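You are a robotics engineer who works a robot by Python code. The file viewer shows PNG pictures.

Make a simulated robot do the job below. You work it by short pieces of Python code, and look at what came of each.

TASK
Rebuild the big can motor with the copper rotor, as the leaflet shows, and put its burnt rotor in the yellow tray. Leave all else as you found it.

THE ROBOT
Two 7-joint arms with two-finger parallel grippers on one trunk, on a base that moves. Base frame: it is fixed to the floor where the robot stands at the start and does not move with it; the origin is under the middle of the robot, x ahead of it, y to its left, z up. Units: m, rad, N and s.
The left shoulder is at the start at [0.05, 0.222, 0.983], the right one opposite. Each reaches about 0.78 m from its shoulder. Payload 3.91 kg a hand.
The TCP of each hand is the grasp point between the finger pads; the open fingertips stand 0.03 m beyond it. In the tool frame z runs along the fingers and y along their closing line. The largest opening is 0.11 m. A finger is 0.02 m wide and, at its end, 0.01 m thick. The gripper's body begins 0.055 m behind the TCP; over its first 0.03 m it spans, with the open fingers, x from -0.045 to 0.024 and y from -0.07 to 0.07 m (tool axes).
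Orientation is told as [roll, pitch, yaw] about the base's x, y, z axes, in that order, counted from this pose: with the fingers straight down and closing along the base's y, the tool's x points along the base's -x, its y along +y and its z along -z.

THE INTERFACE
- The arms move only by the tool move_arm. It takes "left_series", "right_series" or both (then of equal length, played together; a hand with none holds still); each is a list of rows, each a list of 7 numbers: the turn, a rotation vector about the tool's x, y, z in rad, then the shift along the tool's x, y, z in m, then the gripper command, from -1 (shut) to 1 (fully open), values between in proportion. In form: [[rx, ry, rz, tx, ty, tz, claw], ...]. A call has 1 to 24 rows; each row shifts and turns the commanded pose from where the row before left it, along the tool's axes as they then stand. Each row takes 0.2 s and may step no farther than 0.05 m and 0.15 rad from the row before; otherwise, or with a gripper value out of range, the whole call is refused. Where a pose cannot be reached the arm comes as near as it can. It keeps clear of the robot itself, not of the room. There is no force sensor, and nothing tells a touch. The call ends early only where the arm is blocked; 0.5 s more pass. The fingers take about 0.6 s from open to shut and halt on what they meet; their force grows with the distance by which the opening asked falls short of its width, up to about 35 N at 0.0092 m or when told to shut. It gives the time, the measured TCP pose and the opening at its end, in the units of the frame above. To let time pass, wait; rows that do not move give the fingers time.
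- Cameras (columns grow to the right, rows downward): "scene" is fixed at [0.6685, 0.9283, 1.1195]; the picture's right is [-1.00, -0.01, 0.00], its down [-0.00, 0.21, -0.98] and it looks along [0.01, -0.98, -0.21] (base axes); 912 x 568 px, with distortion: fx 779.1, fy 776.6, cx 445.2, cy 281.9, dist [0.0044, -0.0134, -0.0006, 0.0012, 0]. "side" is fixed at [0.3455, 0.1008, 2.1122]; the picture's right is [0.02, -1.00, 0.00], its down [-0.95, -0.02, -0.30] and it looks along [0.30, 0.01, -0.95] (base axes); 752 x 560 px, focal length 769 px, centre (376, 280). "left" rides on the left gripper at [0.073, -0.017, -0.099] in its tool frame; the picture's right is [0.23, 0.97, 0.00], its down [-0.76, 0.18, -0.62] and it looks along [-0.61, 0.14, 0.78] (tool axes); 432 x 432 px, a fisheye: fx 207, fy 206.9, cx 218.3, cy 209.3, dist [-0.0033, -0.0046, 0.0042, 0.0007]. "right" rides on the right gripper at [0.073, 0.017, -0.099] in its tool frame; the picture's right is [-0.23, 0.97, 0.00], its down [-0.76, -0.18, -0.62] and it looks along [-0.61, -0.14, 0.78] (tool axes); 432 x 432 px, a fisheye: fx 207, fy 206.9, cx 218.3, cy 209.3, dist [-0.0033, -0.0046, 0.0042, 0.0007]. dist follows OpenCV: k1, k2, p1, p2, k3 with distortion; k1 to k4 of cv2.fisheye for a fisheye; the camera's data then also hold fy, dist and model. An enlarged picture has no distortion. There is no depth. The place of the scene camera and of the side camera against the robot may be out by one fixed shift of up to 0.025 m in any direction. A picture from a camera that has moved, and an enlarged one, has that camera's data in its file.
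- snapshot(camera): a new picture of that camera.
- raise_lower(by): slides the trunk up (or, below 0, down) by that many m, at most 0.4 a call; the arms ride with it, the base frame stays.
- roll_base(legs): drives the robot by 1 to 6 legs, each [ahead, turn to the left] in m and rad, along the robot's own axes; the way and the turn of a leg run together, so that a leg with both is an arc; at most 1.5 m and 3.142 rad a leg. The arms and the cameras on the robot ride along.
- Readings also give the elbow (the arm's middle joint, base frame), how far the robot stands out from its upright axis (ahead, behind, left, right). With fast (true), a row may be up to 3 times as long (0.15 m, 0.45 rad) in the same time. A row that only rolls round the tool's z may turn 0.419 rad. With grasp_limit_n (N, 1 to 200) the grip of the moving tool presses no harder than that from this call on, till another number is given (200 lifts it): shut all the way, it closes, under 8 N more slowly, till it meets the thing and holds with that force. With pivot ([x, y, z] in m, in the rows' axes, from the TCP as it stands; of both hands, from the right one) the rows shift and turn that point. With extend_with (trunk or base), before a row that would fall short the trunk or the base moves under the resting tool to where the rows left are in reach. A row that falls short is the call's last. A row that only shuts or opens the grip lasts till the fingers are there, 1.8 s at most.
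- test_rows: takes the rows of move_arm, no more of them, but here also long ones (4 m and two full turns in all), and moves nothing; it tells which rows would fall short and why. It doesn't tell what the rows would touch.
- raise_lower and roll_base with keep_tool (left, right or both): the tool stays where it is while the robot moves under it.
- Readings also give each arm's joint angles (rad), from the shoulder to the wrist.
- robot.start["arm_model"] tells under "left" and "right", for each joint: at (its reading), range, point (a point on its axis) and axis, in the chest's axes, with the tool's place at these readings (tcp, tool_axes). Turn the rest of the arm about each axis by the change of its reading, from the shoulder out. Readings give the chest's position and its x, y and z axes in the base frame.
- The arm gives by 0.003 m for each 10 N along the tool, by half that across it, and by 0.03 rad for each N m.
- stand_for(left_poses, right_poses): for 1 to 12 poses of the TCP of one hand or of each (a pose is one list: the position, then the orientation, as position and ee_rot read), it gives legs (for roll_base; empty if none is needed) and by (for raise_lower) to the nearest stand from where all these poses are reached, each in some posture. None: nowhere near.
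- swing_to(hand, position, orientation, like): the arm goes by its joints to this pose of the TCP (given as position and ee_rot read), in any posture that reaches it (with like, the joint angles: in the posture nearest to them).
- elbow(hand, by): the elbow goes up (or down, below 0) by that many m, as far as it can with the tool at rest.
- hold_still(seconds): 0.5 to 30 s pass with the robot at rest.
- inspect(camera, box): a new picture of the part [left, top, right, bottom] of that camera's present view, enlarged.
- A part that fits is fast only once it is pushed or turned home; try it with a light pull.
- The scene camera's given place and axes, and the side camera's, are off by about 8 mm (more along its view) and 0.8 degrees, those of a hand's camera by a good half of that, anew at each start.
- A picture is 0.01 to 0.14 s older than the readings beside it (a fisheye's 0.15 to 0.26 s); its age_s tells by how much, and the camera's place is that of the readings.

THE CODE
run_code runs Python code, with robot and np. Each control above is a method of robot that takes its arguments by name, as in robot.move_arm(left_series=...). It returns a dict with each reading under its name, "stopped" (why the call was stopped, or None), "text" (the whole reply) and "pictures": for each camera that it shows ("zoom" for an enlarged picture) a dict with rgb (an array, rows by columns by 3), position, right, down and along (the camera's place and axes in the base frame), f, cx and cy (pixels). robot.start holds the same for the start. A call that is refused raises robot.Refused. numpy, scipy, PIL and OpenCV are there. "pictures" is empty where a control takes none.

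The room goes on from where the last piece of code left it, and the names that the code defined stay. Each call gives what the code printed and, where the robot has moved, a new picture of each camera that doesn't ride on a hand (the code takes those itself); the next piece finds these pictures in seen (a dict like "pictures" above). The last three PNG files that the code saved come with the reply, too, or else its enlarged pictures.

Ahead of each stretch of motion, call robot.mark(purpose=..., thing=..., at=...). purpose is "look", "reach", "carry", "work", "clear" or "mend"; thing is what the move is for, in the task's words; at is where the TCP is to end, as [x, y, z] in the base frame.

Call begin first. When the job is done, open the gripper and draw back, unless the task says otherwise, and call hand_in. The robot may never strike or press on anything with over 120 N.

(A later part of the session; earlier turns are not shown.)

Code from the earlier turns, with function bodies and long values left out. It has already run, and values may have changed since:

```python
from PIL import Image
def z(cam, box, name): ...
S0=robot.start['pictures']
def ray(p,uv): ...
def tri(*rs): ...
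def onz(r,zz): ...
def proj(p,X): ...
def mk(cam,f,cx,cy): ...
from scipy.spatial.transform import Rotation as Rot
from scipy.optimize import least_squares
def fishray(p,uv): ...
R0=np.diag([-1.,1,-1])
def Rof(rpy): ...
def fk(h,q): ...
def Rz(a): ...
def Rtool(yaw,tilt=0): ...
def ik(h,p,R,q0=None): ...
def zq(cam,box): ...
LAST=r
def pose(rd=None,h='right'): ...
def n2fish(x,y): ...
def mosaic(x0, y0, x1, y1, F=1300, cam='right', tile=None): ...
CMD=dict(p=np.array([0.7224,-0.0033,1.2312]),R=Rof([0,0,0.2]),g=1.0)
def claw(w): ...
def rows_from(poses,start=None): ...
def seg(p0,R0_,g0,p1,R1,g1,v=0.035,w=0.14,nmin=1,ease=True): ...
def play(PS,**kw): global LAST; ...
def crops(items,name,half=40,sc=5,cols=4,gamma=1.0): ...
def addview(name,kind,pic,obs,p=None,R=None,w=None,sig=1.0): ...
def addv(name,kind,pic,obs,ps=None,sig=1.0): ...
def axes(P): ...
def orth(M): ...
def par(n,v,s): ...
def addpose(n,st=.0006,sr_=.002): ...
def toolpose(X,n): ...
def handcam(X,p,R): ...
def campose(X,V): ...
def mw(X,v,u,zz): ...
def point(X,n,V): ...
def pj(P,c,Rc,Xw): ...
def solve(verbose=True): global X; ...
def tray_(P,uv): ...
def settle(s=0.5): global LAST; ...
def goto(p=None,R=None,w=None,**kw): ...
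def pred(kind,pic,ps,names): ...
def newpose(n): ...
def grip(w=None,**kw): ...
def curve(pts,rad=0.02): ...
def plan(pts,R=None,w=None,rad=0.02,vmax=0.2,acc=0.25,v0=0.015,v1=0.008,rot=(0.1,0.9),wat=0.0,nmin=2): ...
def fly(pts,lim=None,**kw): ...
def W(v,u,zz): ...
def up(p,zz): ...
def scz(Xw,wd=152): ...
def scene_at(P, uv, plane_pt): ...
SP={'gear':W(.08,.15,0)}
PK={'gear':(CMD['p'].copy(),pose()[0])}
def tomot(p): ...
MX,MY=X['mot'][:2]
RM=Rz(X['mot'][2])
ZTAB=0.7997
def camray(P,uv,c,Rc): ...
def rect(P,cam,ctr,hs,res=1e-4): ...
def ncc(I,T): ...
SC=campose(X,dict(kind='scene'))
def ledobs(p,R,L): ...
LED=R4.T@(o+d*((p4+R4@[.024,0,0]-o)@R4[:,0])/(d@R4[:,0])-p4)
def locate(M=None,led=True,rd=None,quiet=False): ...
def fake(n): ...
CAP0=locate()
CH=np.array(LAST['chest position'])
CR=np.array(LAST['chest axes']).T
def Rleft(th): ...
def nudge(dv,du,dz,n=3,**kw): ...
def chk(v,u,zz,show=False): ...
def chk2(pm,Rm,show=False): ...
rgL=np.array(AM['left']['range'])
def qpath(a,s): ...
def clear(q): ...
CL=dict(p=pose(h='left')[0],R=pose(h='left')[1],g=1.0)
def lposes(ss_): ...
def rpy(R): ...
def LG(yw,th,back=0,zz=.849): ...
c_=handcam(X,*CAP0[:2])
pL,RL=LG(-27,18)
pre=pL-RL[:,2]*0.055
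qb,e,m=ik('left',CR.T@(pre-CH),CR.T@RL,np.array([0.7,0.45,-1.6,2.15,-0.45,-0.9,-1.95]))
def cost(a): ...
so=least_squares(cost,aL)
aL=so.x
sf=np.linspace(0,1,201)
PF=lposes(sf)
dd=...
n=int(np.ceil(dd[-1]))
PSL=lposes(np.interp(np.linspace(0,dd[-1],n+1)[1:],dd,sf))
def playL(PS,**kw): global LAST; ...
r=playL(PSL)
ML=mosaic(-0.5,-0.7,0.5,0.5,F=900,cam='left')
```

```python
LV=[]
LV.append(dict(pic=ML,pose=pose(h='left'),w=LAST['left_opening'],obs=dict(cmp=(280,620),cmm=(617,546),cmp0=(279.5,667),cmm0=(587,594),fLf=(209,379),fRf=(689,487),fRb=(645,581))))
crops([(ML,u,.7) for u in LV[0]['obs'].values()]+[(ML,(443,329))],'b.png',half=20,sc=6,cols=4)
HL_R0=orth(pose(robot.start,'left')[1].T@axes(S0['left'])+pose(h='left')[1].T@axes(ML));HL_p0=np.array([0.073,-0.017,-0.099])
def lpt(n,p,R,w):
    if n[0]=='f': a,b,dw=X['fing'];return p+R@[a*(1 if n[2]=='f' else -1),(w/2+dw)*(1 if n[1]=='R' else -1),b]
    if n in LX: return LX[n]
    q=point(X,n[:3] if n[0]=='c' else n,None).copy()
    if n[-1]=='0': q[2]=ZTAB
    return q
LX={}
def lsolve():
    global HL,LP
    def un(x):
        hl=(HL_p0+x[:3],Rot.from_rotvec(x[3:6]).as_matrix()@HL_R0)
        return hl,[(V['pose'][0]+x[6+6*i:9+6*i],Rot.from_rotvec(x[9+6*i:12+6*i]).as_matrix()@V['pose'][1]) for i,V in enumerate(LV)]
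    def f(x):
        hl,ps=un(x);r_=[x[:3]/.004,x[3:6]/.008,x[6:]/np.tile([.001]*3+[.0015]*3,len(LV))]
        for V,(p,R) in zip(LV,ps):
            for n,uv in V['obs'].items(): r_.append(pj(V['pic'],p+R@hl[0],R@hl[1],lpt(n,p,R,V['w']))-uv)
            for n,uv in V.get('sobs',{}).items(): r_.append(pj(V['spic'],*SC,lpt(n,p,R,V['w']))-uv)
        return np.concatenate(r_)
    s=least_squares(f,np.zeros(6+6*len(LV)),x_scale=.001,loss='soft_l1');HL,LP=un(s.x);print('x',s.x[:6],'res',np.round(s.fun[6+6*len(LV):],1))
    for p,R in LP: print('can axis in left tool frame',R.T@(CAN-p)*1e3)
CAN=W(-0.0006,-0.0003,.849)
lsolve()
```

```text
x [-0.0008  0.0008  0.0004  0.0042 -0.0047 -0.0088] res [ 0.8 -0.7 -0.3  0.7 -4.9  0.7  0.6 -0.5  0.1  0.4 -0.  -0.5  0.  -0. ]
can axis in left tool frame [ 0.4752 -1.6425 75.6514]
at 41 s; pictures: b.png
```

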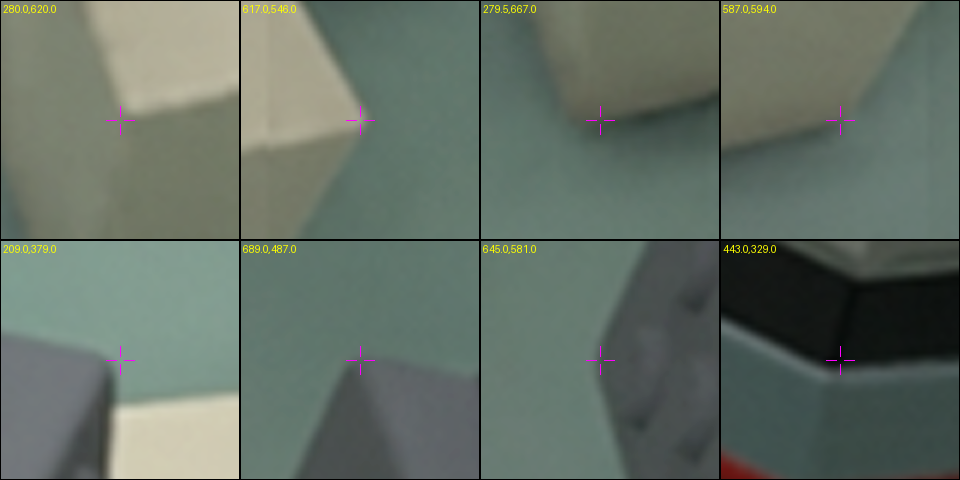

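```python
LV[0]['obs']=dict(cmp=(281.3,619),cmm=(618.5,546),cmp0=(276,667.3),cmm0=(587,594),fLf=(208,378.5),fRf=(688.3,486.3),fRb=(644.3,581));lsolve()
def gotoL(p=None,w=None,R=None,v=0.012,nmin=3,**kw):
    p=CL['p'] if p is None else np.array(p,float);g=CL['g'] if w is None else (-1. if w<0 else claw(w))
    return playL([(a,b,g) for a,b,_ in seg(CL['p'],CL['R'],g,p,CL['R'] if R is None else R,g,v=v,nmin=nmin)],**kw)
e=LP[0][1].T@(CAN-LP[0][0])-[0,0,.018]
gotoL(CL['p']+CL['R']@e,w=0.066);settle()
ML=mosaic(-0.5,-0.7,0.5,0.35,F=900,cam='left');Image.fromarray(ML['rgb']).save('a.png')
CLs=zq('scene',[358,305,510,400]);Image.fromarray(CLs['rgb']).save('b.png')
```

```text
x [-0.0013  0.0008  0.0002  0.0034 -0.0017 -0.0095] res [ 0.4 -0.2 -0.8  0.5 -0.8  0.2  1.3 -0.4  0.   0.3  0.  -0.2  0.1 -0.2]
can axis in left tool frame [ 0.7577 -1.2877 75.6507]
t 42.8 L cmd [ 0.6837 -0.0261  0.8545] read [ 0.6809 -0.0264  0.8543] drot [-0.004  -0.0023 -0.0037] open 0.0659 q [0.915, 0.321, -1.785, 1.991, -0.41, -0.867, -1.721] elbow [0.5303, 0.3811, 0.9541] stopped None
at 43 s; pictures: scene, side, a.png, b.png
```

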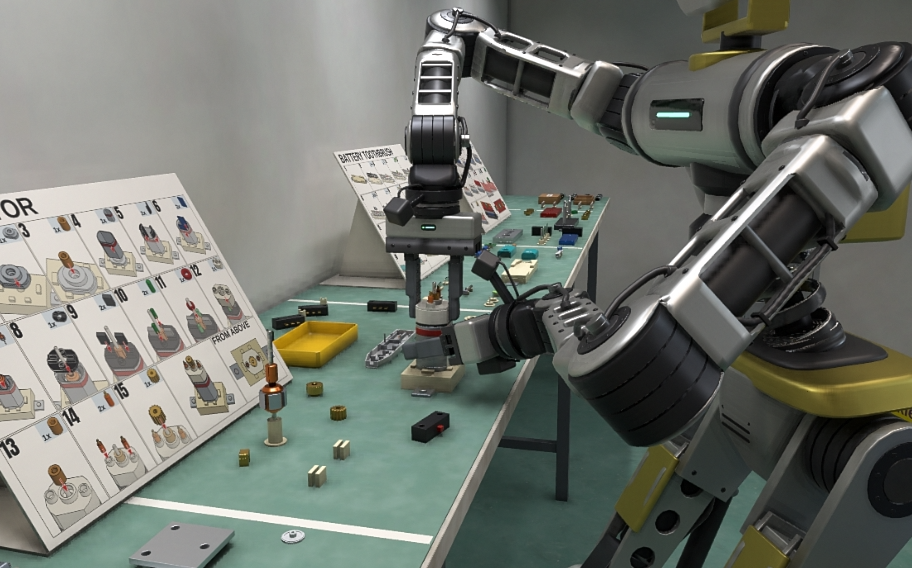

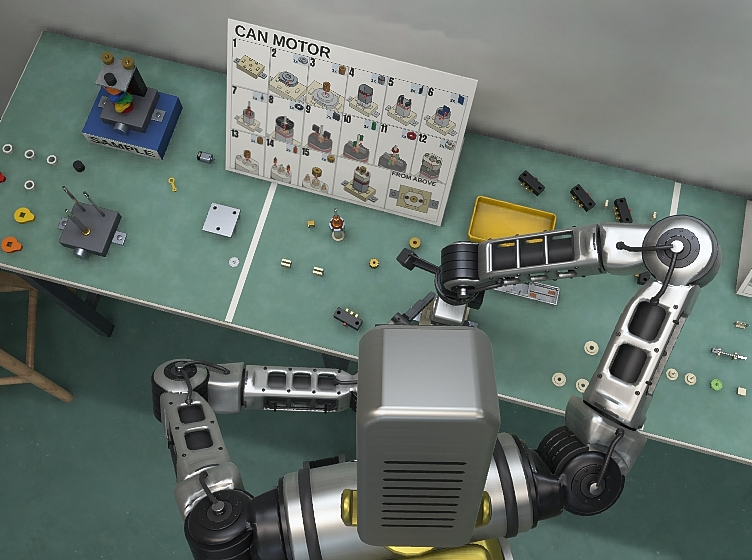

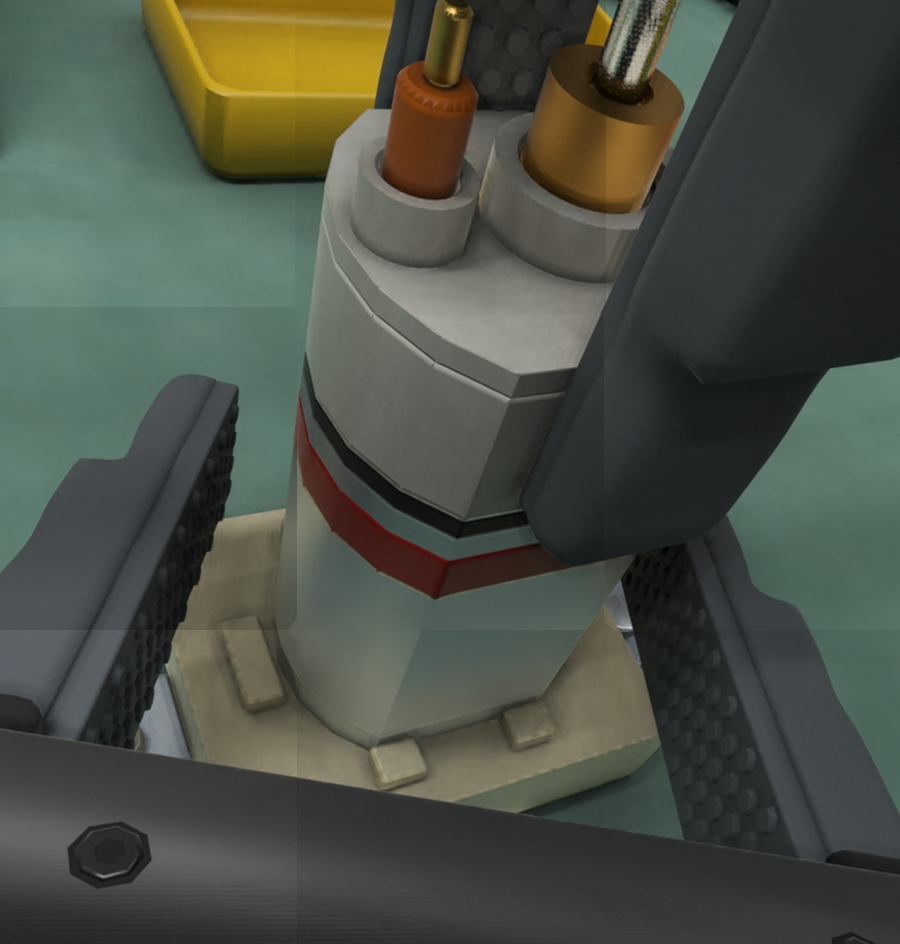

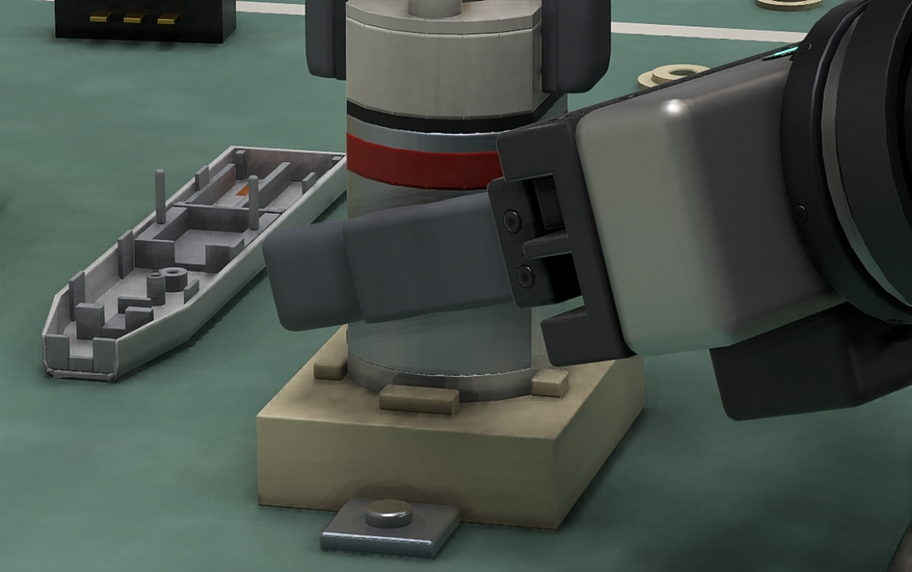

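```python
LX.update(k1=W(-.0206,.0147,.8777),k2=W(-.0207,.0147,.9012),k4=W(.0193,.0147,.9012))
LV[0]['obs'].update(k1=(440.5,332),k2=(479,193))
LV.append(dict(pic=ML,pose=pose(h='left'),w=LAST['left_opening'],obs=dict(k1=(458,537),k2=(515,373),k4=(369,109.5),cmm0=(629,775),fLf=(239.5,386))))
crops([(ML,u,.7) for u in LV[1]['obs'].values()]+[(LV[0]['pic'],(479,193))],'b.png',half=20,sc=5,cols=6)
lsolve()
CAP4=locate();Image.fromarray(CAP4[2]['rgb']).save('a.png')
```

```text
x [-0.0013  0.0004  0.0003  0.0016 -0.0022 -0.0123] res [ 0.3 -0.  -1.3  0.8 -1.2  0.3  0.7 -0.3  0.5 -0.   0.1  0.4 -0.1  0.2
  0.7 -2.6 -0.2  0.6 -1.7 -0.7  4.9  0.3 -3.4  0.4  3.  -0.4 -0.1 -0.6]
can axis in left tool frame [ 0.7087 -1.2267 75.6313]
can axis in left tool frame [ 0.2135  0.9533 16.6725]
hand at v,u,z [-1.2685 -0.5687  0.9135] tips [-1.1146 -0.5427  0.8835] rot(v,u,z) [ 0.0009 -0.0051  0.0009] n 6 led True rms 0.42 | cmd [-0.5466 -0.908   0.914 ]
at 43 s; pictures: b.png, a.png
```

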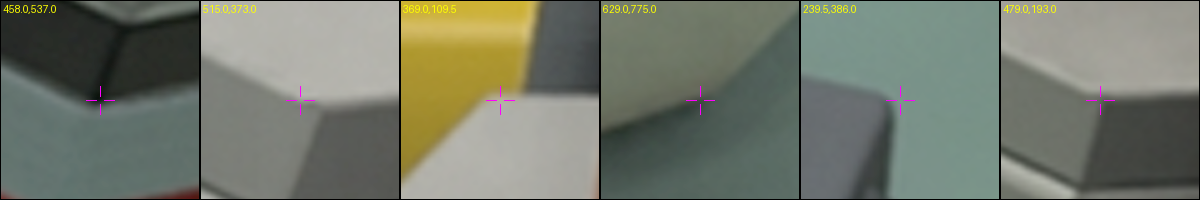

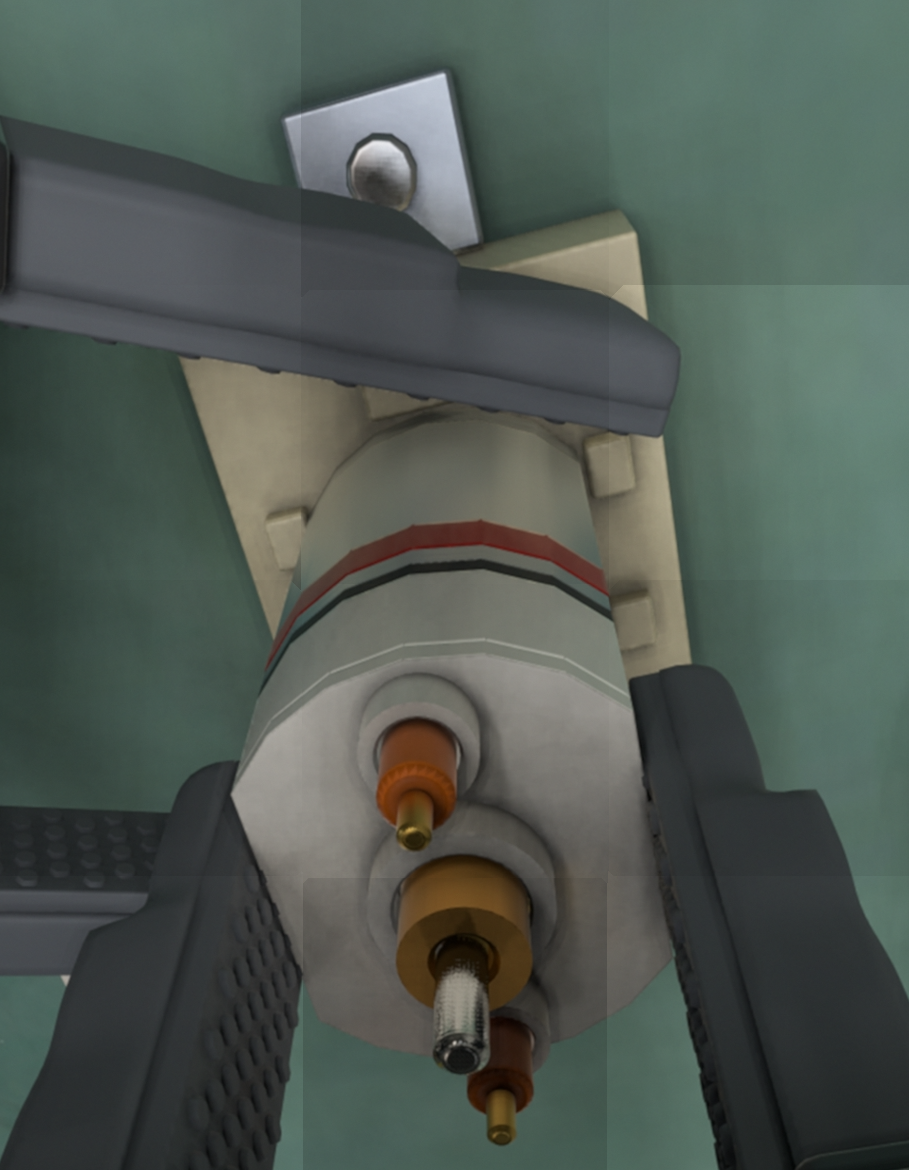

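```python
LV[1]['obs']=dict(k1=(457.5,538),k2=(519.5,374),k4=(367,108),cmm0=(631,774),fLf=(238,384.5))
LV[0]['obs']['k1']=(440,332)
lsolve()
p_,R_=LP[1];print('pred in right cam',pj(CAP4[2],*handcam(X,*CAP4[:2]),lpt('fLf',p_,R_,LV[1]['w'])))
o,d=camray(CAP4[2],(661,436.5),*handcam(X,*CAP4[:2]));q=o+d*((lpt('fLf',p_,R_,LV[1]['w'])-o)@R_[:,0])/(d@R_[:,0]);print('seen in left tool',R_.T@(q-p_)*1e3,'model',R_.T@(lpt('fLf',p_,R_,LV[1]['w'])-p_)*1e3)
print('left rot err',RM.T@Rot.from_matrix(R_@RL.T).as_rotvec(), 'y axis',RM.T@R_[:,1])
crops([(CAP4[2],(661,436.5),.7)],'b.png',half=25,sc=5,cols=1)
```

```text
x [-0.001   0.0004  0.0007  0.0017 -0.0054 -0.0127] res [-0.   0.1 -1.1  0.6 -1.4  0.2  0.9 -0.5 -0.3 -0.6  0.2  0.2 -0.2 -0.
  1.1 -2.4 -0.1  0.8 -0.9 -1.   1.1  0.2 -1.3  0.5  1.4 -0.1  0.6  0.4]
can axis in left tool frame [ 0.5879 -1.171  75.5418]
can axis in left tool frame [ 0.3317  1.0446 16.6182]
pred in right cam [665.76   440.2471]
seen in left tool [  9.7173 -34.3068  29.2273] model [  9.7173 -33.986   30.0102]
left rot err [-0.0025  0.001  -0.0042] y axis [-0.4577 -0.8891  0.0027]
at 43 s; pictures: b.png
```

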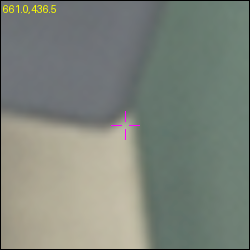

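```python
robot.mark(purpose='work',thing='can of the motor',at=[float(a) for a in pL])
gotoL(CL['p']+CL['R']@[0,0.0011,0],nmin=2)
playL([(CL['p'],CL['R'],-1.0)],grasp_limit_n=35);settle()
CAP5=locate();C=zq('scene',[358,290,510,385]);Image.fromarray(C['rgb']).save('b.png');Image.fromarray(CAP5[2]['rgb'][:800]).save('a.png')
```

```text
t 43.8 L cmd [ 0.683  -0.0269  0.8545] read [ 0.6821 -0.0266  0.8561] drot [-0.0009  0.0003 -0.0028] open 0.0659 q [0.913, 0.318, -1.785, 1.99, -0.41, -0.867, -1.721] elbow [0.53, 0.379, 0.9543] stopped None
t 44.8 L cmd [ 0.683  -0.0269  0.8545] read [ 0.6811 -0.0281  0.854 ] drot [-0.0012  0.0005 -0.0027] open 0.049 q [0.913, 0.314, -1.785, 1.988, -0.41, -0.871, -1.721] elbow [0.5337, 0.3773, 0.9545] stopped None
hand at v,u,z [-1.2202 -0.6016  0.9135] tips [-1.0908 -0.5657  0.8835] rot(v,u,z) [ 0.0012 -0.0043  0.0006] n 5 led True rms 0.47 | cmd [-0.5466 -0.908   0.914 ]
at 45 s; pictures: scene, side, b.png, a.png
```

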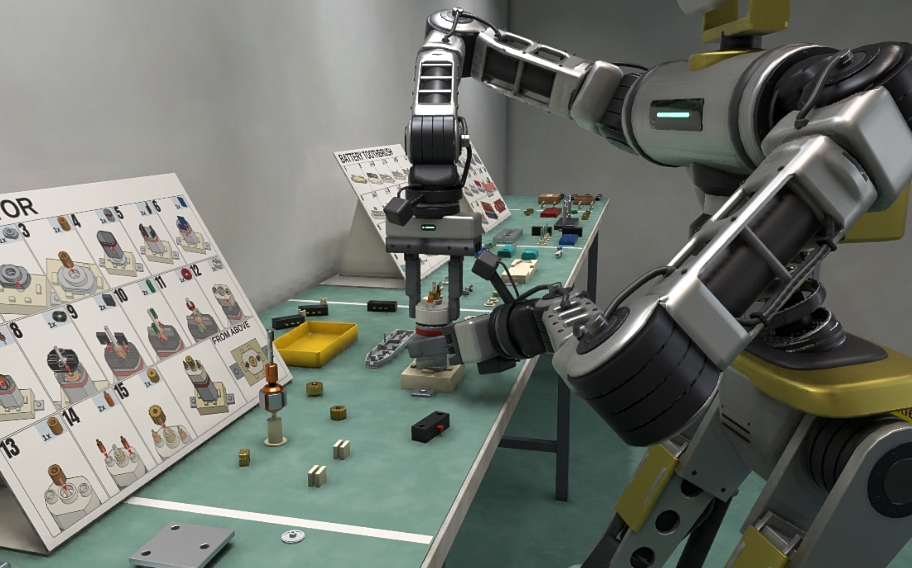

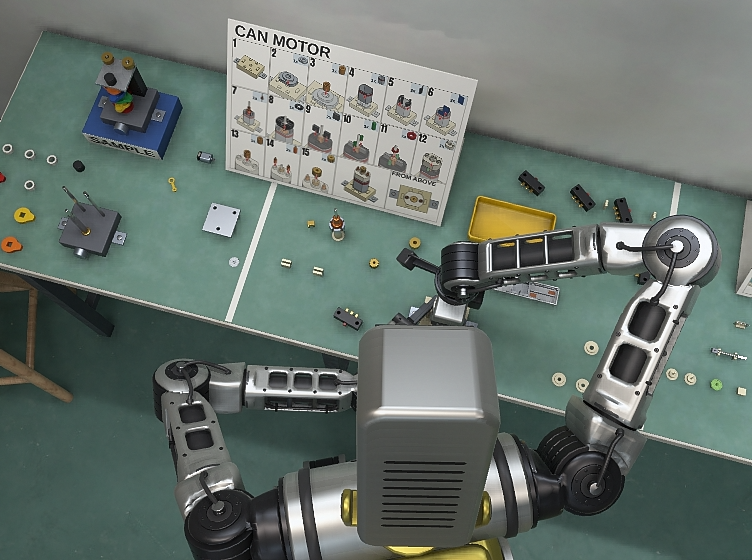

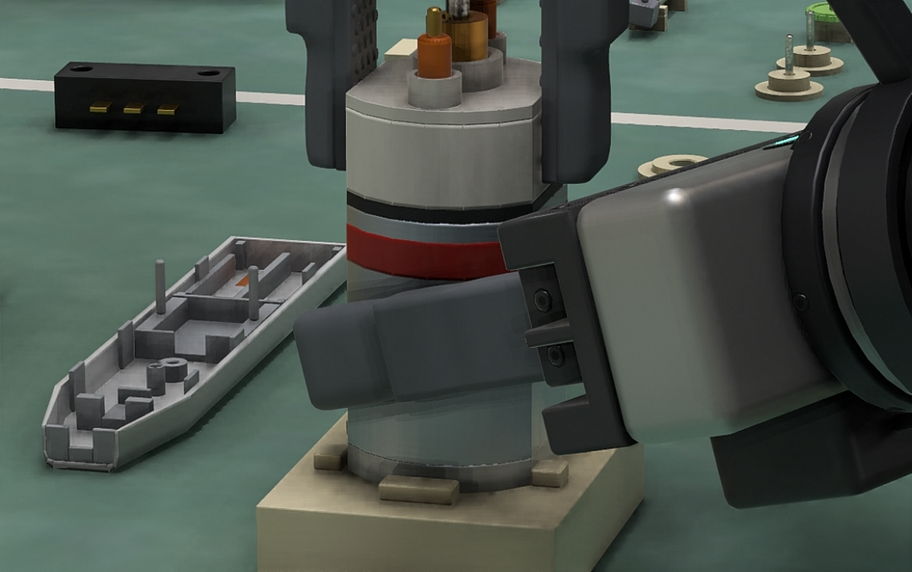

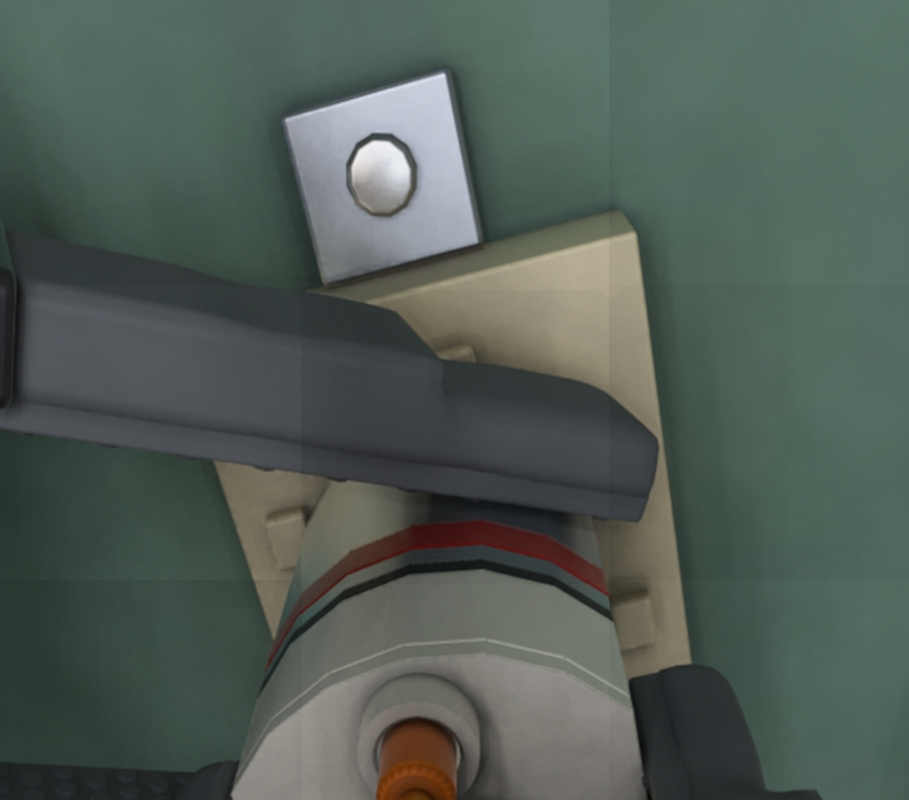

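```python
robot.mark(purpose='work',thing='cap of the can motor',at=[MX,MY,0.919])
nudge(-0.6,0,5,n=5,grasp_limit_n=35)
print(LAST['left_position'])
CAP6=locate();C_=zq('scene',[358,290,510,385]);Image.fromarray(np.hstack([C['rgb'][:,250:680],C_['rgb'][:,250:680]])).save('b.png')
ML=mosaic(-0.3,-0.85,0.4,0.1,F=900,cam='left');Image.fromarray(ML['rgb']).save('a.png')
```

```text
t 46.8 cmd [ 0.6929 -0.0372  0.919 ] read [ 0.692  -0.0366  0.9207] d mm [-0.9  0.6  1.7] drot [ 0.0007 -0.0012  0.0016] open 0.0392 q [2.068, 0.646, -2.217, 2.162, -1.401, 1.091, 0.215] stopped None
[0.6812, -0.0281, 0.8539]
hand at v,u,z [-1.4516 -0.45    0.9202] tips [-1.4275 -0.4212  0.8902] rot(v,u,z) [ 0.001  -0.0008  0.0023] n 5 led True rms 0.2 | cmd [-1.1466 -0.908   0.919 ]
at 47 s; pictures: scene, side, b.png, a.png
```

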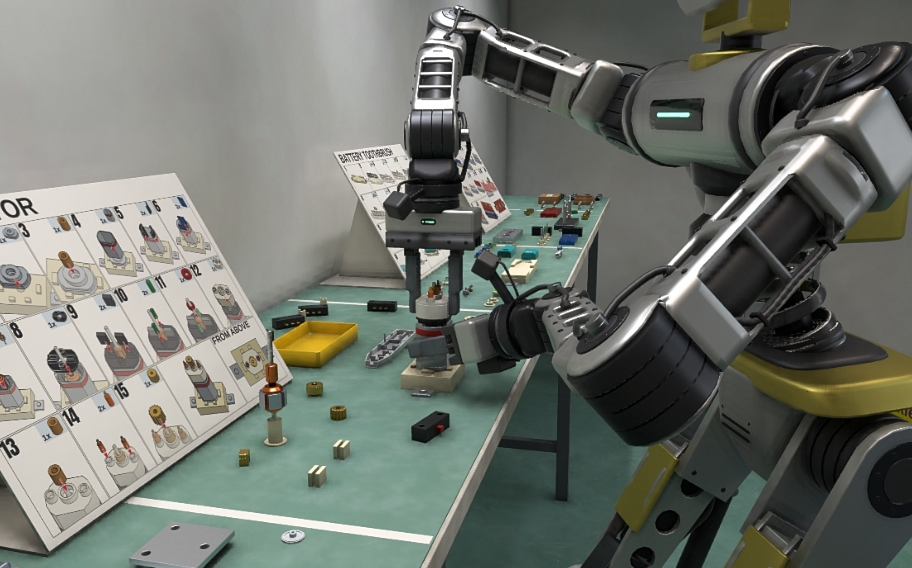

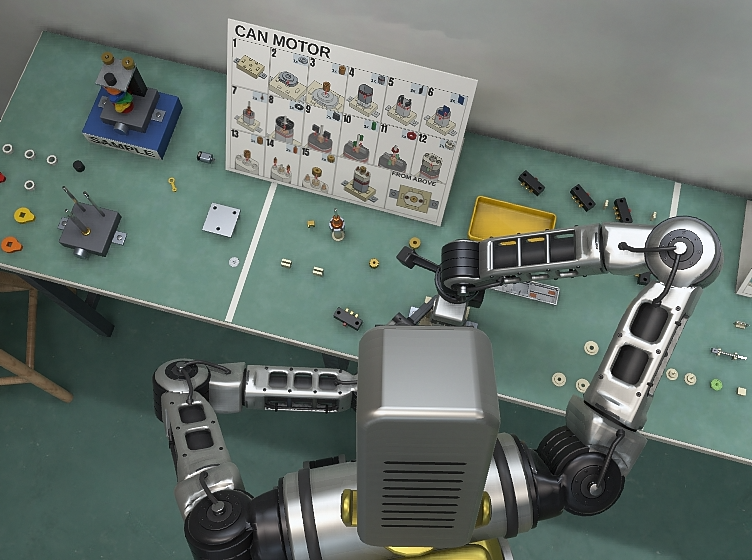

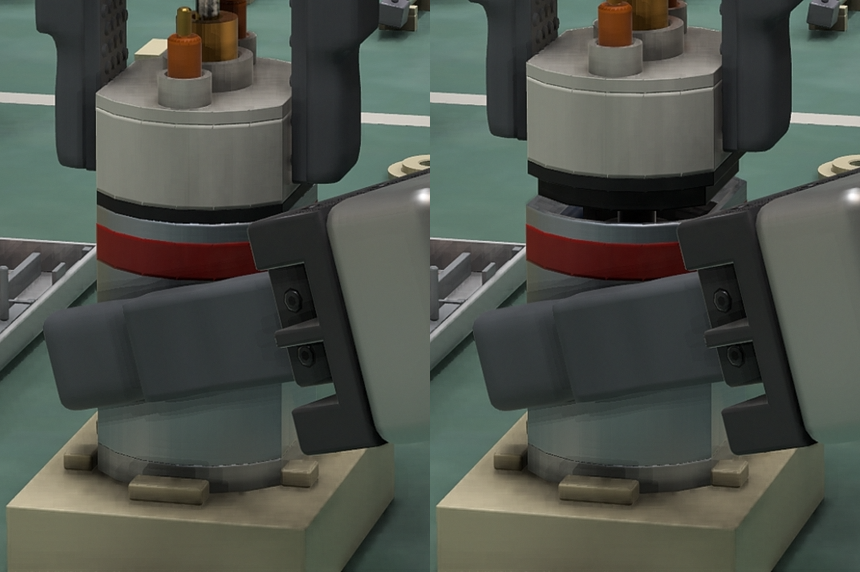

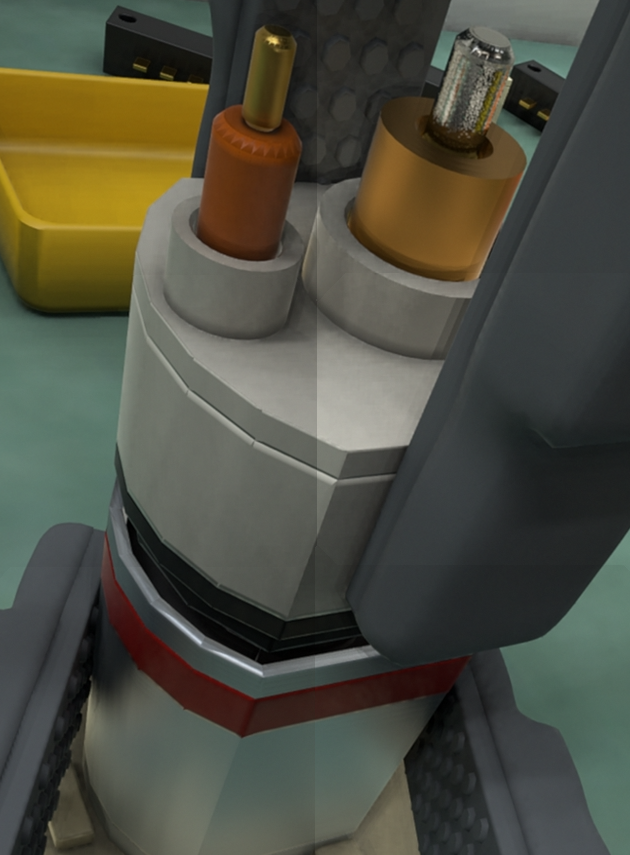

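```python
robot.mark(purpose='work',thing='cap and brush plate of the can motor',at=[MX,MY,0.942])
fly([CMD['p']+RM@[0.0003,0,0.006],CMD['p']+RM@[0.0003,0,0.022]],vmax=0.02);settle()
CAP7=locate();C_=zq('scene',[358,270,510,365]);Image.fromarray(C_['rgb']).save('b.png')
ML=mosaic(-0.3,-0.85,0.4,0.1,F=900,cam='left');Image.fromarray(ML['rgb']).save('a.png')
```

```text
6 rows
t 48.9 cmd [ 0.6931 -0.0372  0.941 ] read [ 0.6924 -0.0374  0.9401] d mm [-0.7 -0.2 -0.9] drot [ 0.0007 -0.0012  0.0016] open 0.0392 q [2.107, 0.66, -2.182, 2.162, -1.346, 1.136, 0.192] stopped None
hand at v,u,z [-1.4303  0.7883  0.9406] tips [-1.4088  0.7978  0.9106] rot(v,u,z) [ 0.0003 -0.0007  0.0006] n 5 led True rms 0.43 | cmd [-0.8466 -0.908   0.941 ]
at 49 s; pictures: scene, side, b.png, a.png
```

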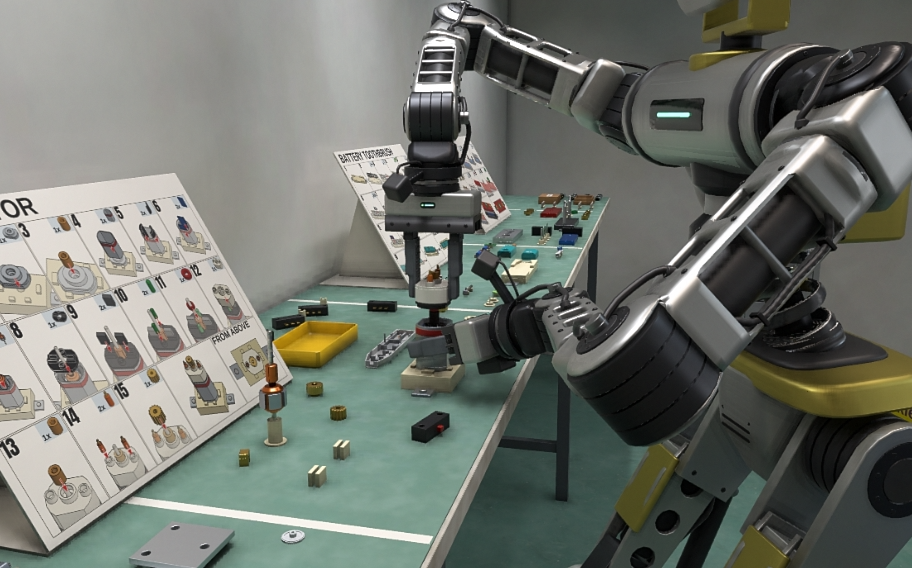

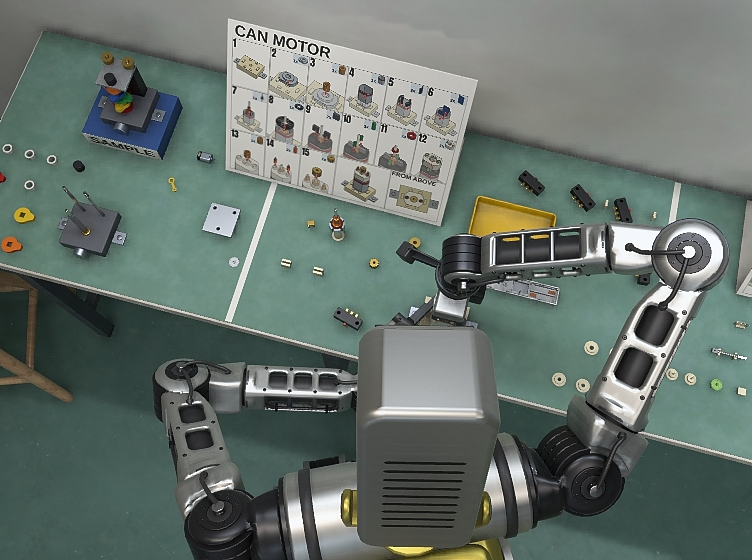

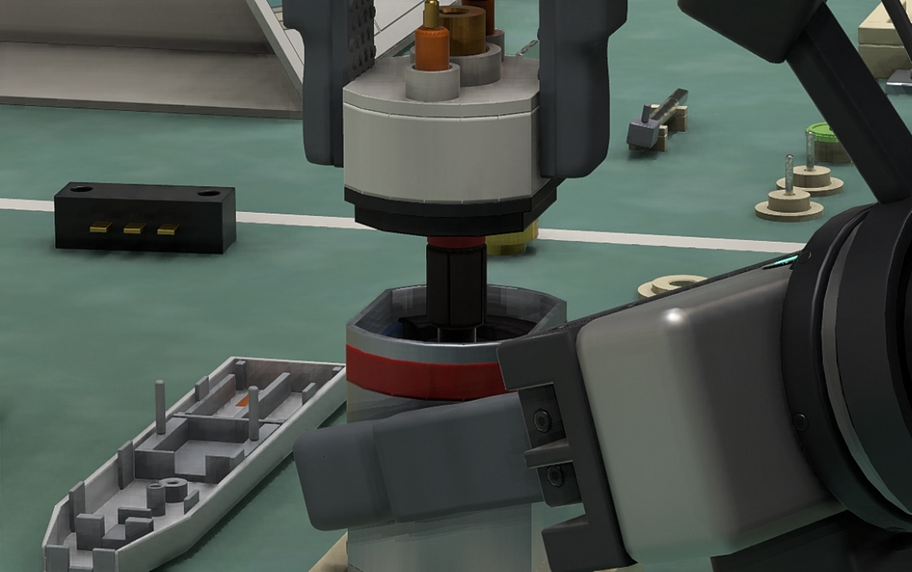

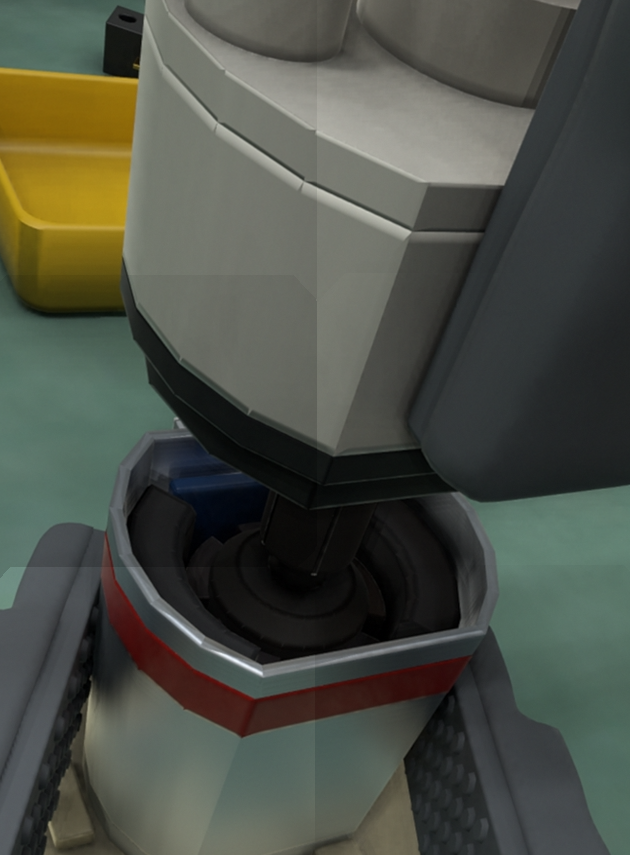

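```python
print(tomot(scene_at(C_,(523.5,228),W(-.0194,.0138,0))),tomot(scene_at(C_,(530,210),W(-.0214,.0158,0))))
SP['head']=W(.042,.100,0)
robot.mark(purpose='carry',thing='cap and brush plate of the can motor',at=list(up(SP['head'],0.84)))
p0=CMD['p']+RM@[0.0004,-0.0006,0]
PS=plan([up(p0,0.95),up(p0,1.0),up(SP['head'],0.97),up(SP['head'],0.845)],rad=[0.003,0.022,0.05],acc=0.12,v0=0.02)
for a in PS: print(np.round(tomot(a[0]),3))
```

```text
[-19.2561  13.8      0.9005] [-21.1919  15.8      0.9049]
[-0.583 -1.304  0.947]
[-0.447 -1.508  0.957]
[-0.447 -1.508  0.972]
[0.607 1.011 0.99 ]
[ 8.796 20.594  0.993]
[19.039 45.091  0.986]
[29.509 70.127  0.977]
[37.3   88.759  0.961]
[41.138 97.939  0.94 ]
[ 42.    100.      0.919]
[ 42.    100.      0.901]
[ 42.    100.      0.885]
[ 42.    100.      0.872]
[ 42.    100.      0.861]
[ 42.    100.      0.853]
[ 42.    100.      0.848]
[ 42.    100.      0.845]
at 49 s; pictures: none, as the robot has not moved
```

```python
fly([up(p0,0.95),up(p0,1.0),up(SP['head'],0.97),up(SP['head'],0.8435)],rad=[0.003,0.022,0.05],acc=0.2,v0=0.02);settle()
def ledz():
    p0_,R0r=pose();lo=ledobs(p0_,R0r,LED)
    if lo is None: print('no led');return None
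    q=scene_at(lo[0],lo[1],p0_+R0r@LED)-R0r@LED;print('by LED',np.round(tomot(q),4),'reading',np.round(tomot(p0_),4),'cmd',np.round(tomot(CMD['p']),4));return q
ledz();C=scz(up(SP['head'],0.825));Image.fromarray(C['rgb']).save('b.png')
ML=mosaic(-0.3,-0.85,0.4,0.1,F=900,cam='left');Image.fromarray(ML['rgb']).save('a.png');MLold=ML
```

```text
13 rows
t 52.4 cmd [0.7587 0.0506 0.8435] read [0.7579 0.0527 0.8438] d mm [-0.8  2.1  0.3] drot [ 0.0019 -0.0005  0.0016] open 0.0392 q [1.803, 0.295, -2.204, 1.667, -1.37, 0.998, 0.11] stopped None
by LED [ 41.8986 101.7423   0.8425] reading [ 40.8541 101.7423   0.8436] cmd [ 42.     100.       0.8435]
at 53 s; pictures: scene, side, b.png, a.png
```

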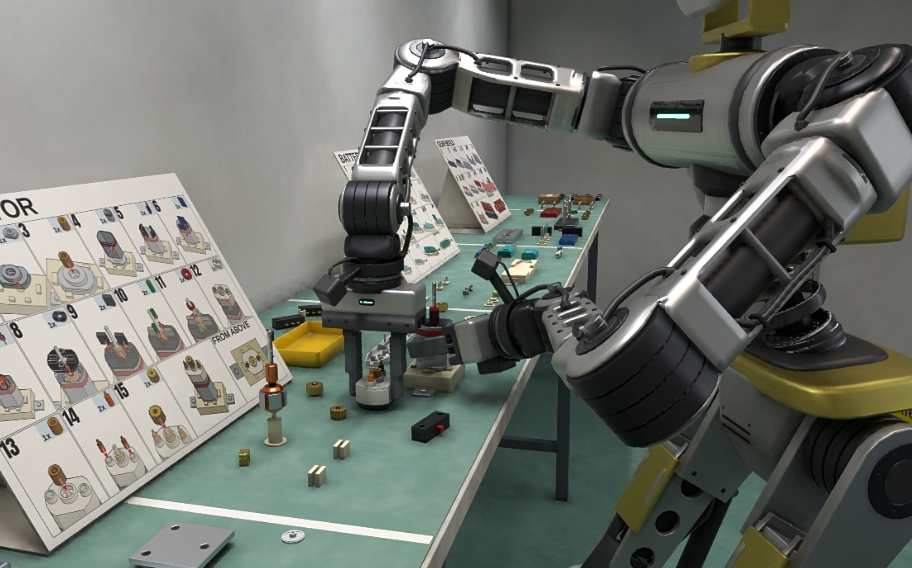

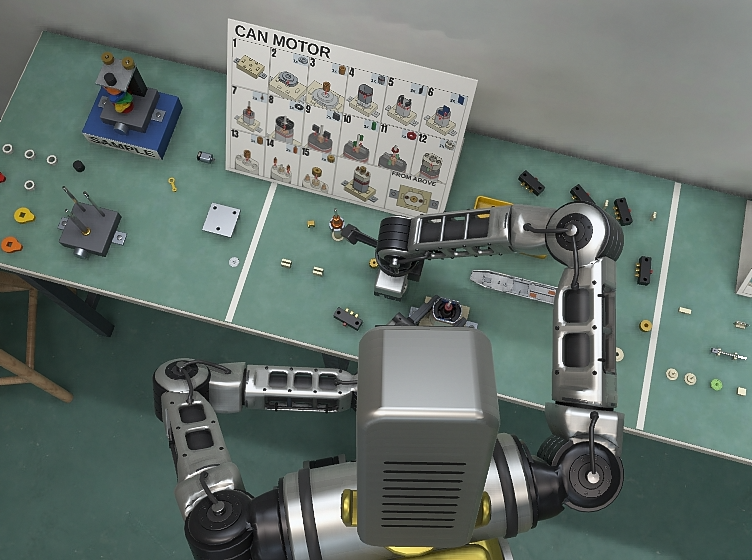

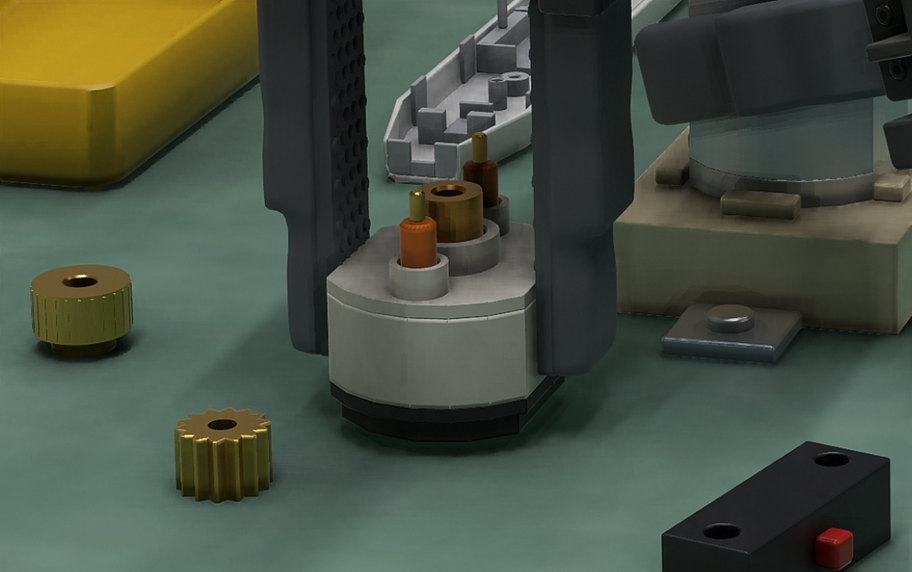

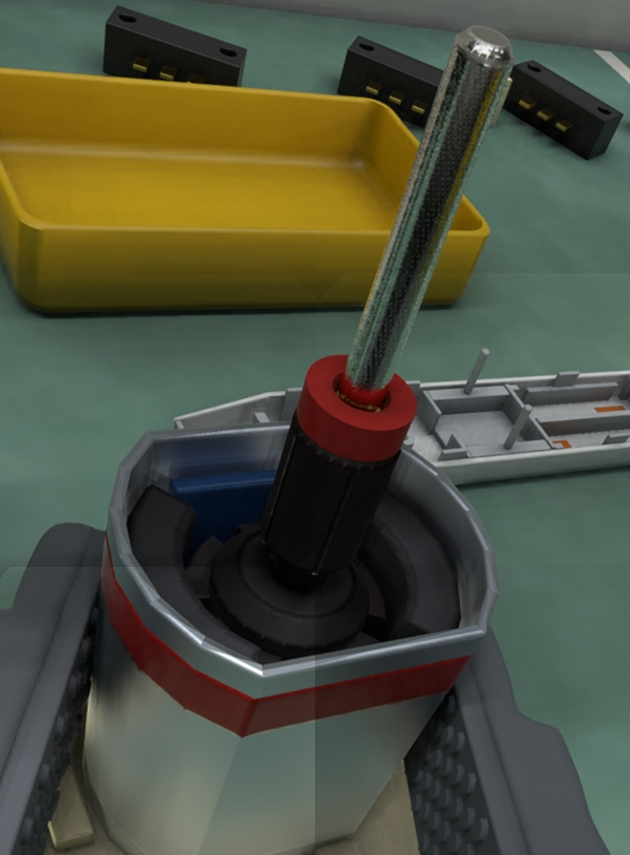

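```python
goto(CMD['p']+[0,0,-0.0031],nmin=3)
PK['head']=(CMD['p'].copy(),pose()[0]);ledz()
HEADheld=mosaic(-0.3,-0.4,0.3,0.15)
robot.mark(purpose='clear',thing='cap and brush plate of the can motor',at=list(CMD['p']))
grip(0.052);settle()
HEADdown=mosaic(-0.3,-0.4,0.3,0.15);Image.fromarray(np.hstack([HEADheld['rgb'],HEADdown['rgb']])).save('a.png')
CW=zq('scene',[358,270,510,365]);Image.fromarray(CW['rgb']).save('b.png')
crops([(CW,(457,240)),(CW,(457,90))],'c.png',half=50,sc=5,cols=2,gamma=.7)
```

```text
t 53.8 cmd [0.7587 0.0506 0.8404] read [0.7581 0.0505 0.8399] d mm [-0.6 -0.1 -0.5] drot [ 0.0002  0.001  -0.0004] open 0.0392 q [1.798, 0.297, -2.208, 1.669, -1.375, 0.993, 0.112] stopped None
by LED [41.7641 99.7259  0.8399] reading [41.4493 99.7259  0.8399] cmd [ 42.     100.       0.8404]
t 54.4 cmd [0.7587 0.0506 0.8404] read [0.7587 0.0512 0.8409] d mm [-0.   0.6  0.5] drot [-0.0002 -0.001   0.0026] open 0.0526 q [1.796, 0.295, -2.208, 1.665, -1.375, 0.993, 0.112] stopped None
at 55 s; pictures: scene, side, a.png, b.png, c.png
```

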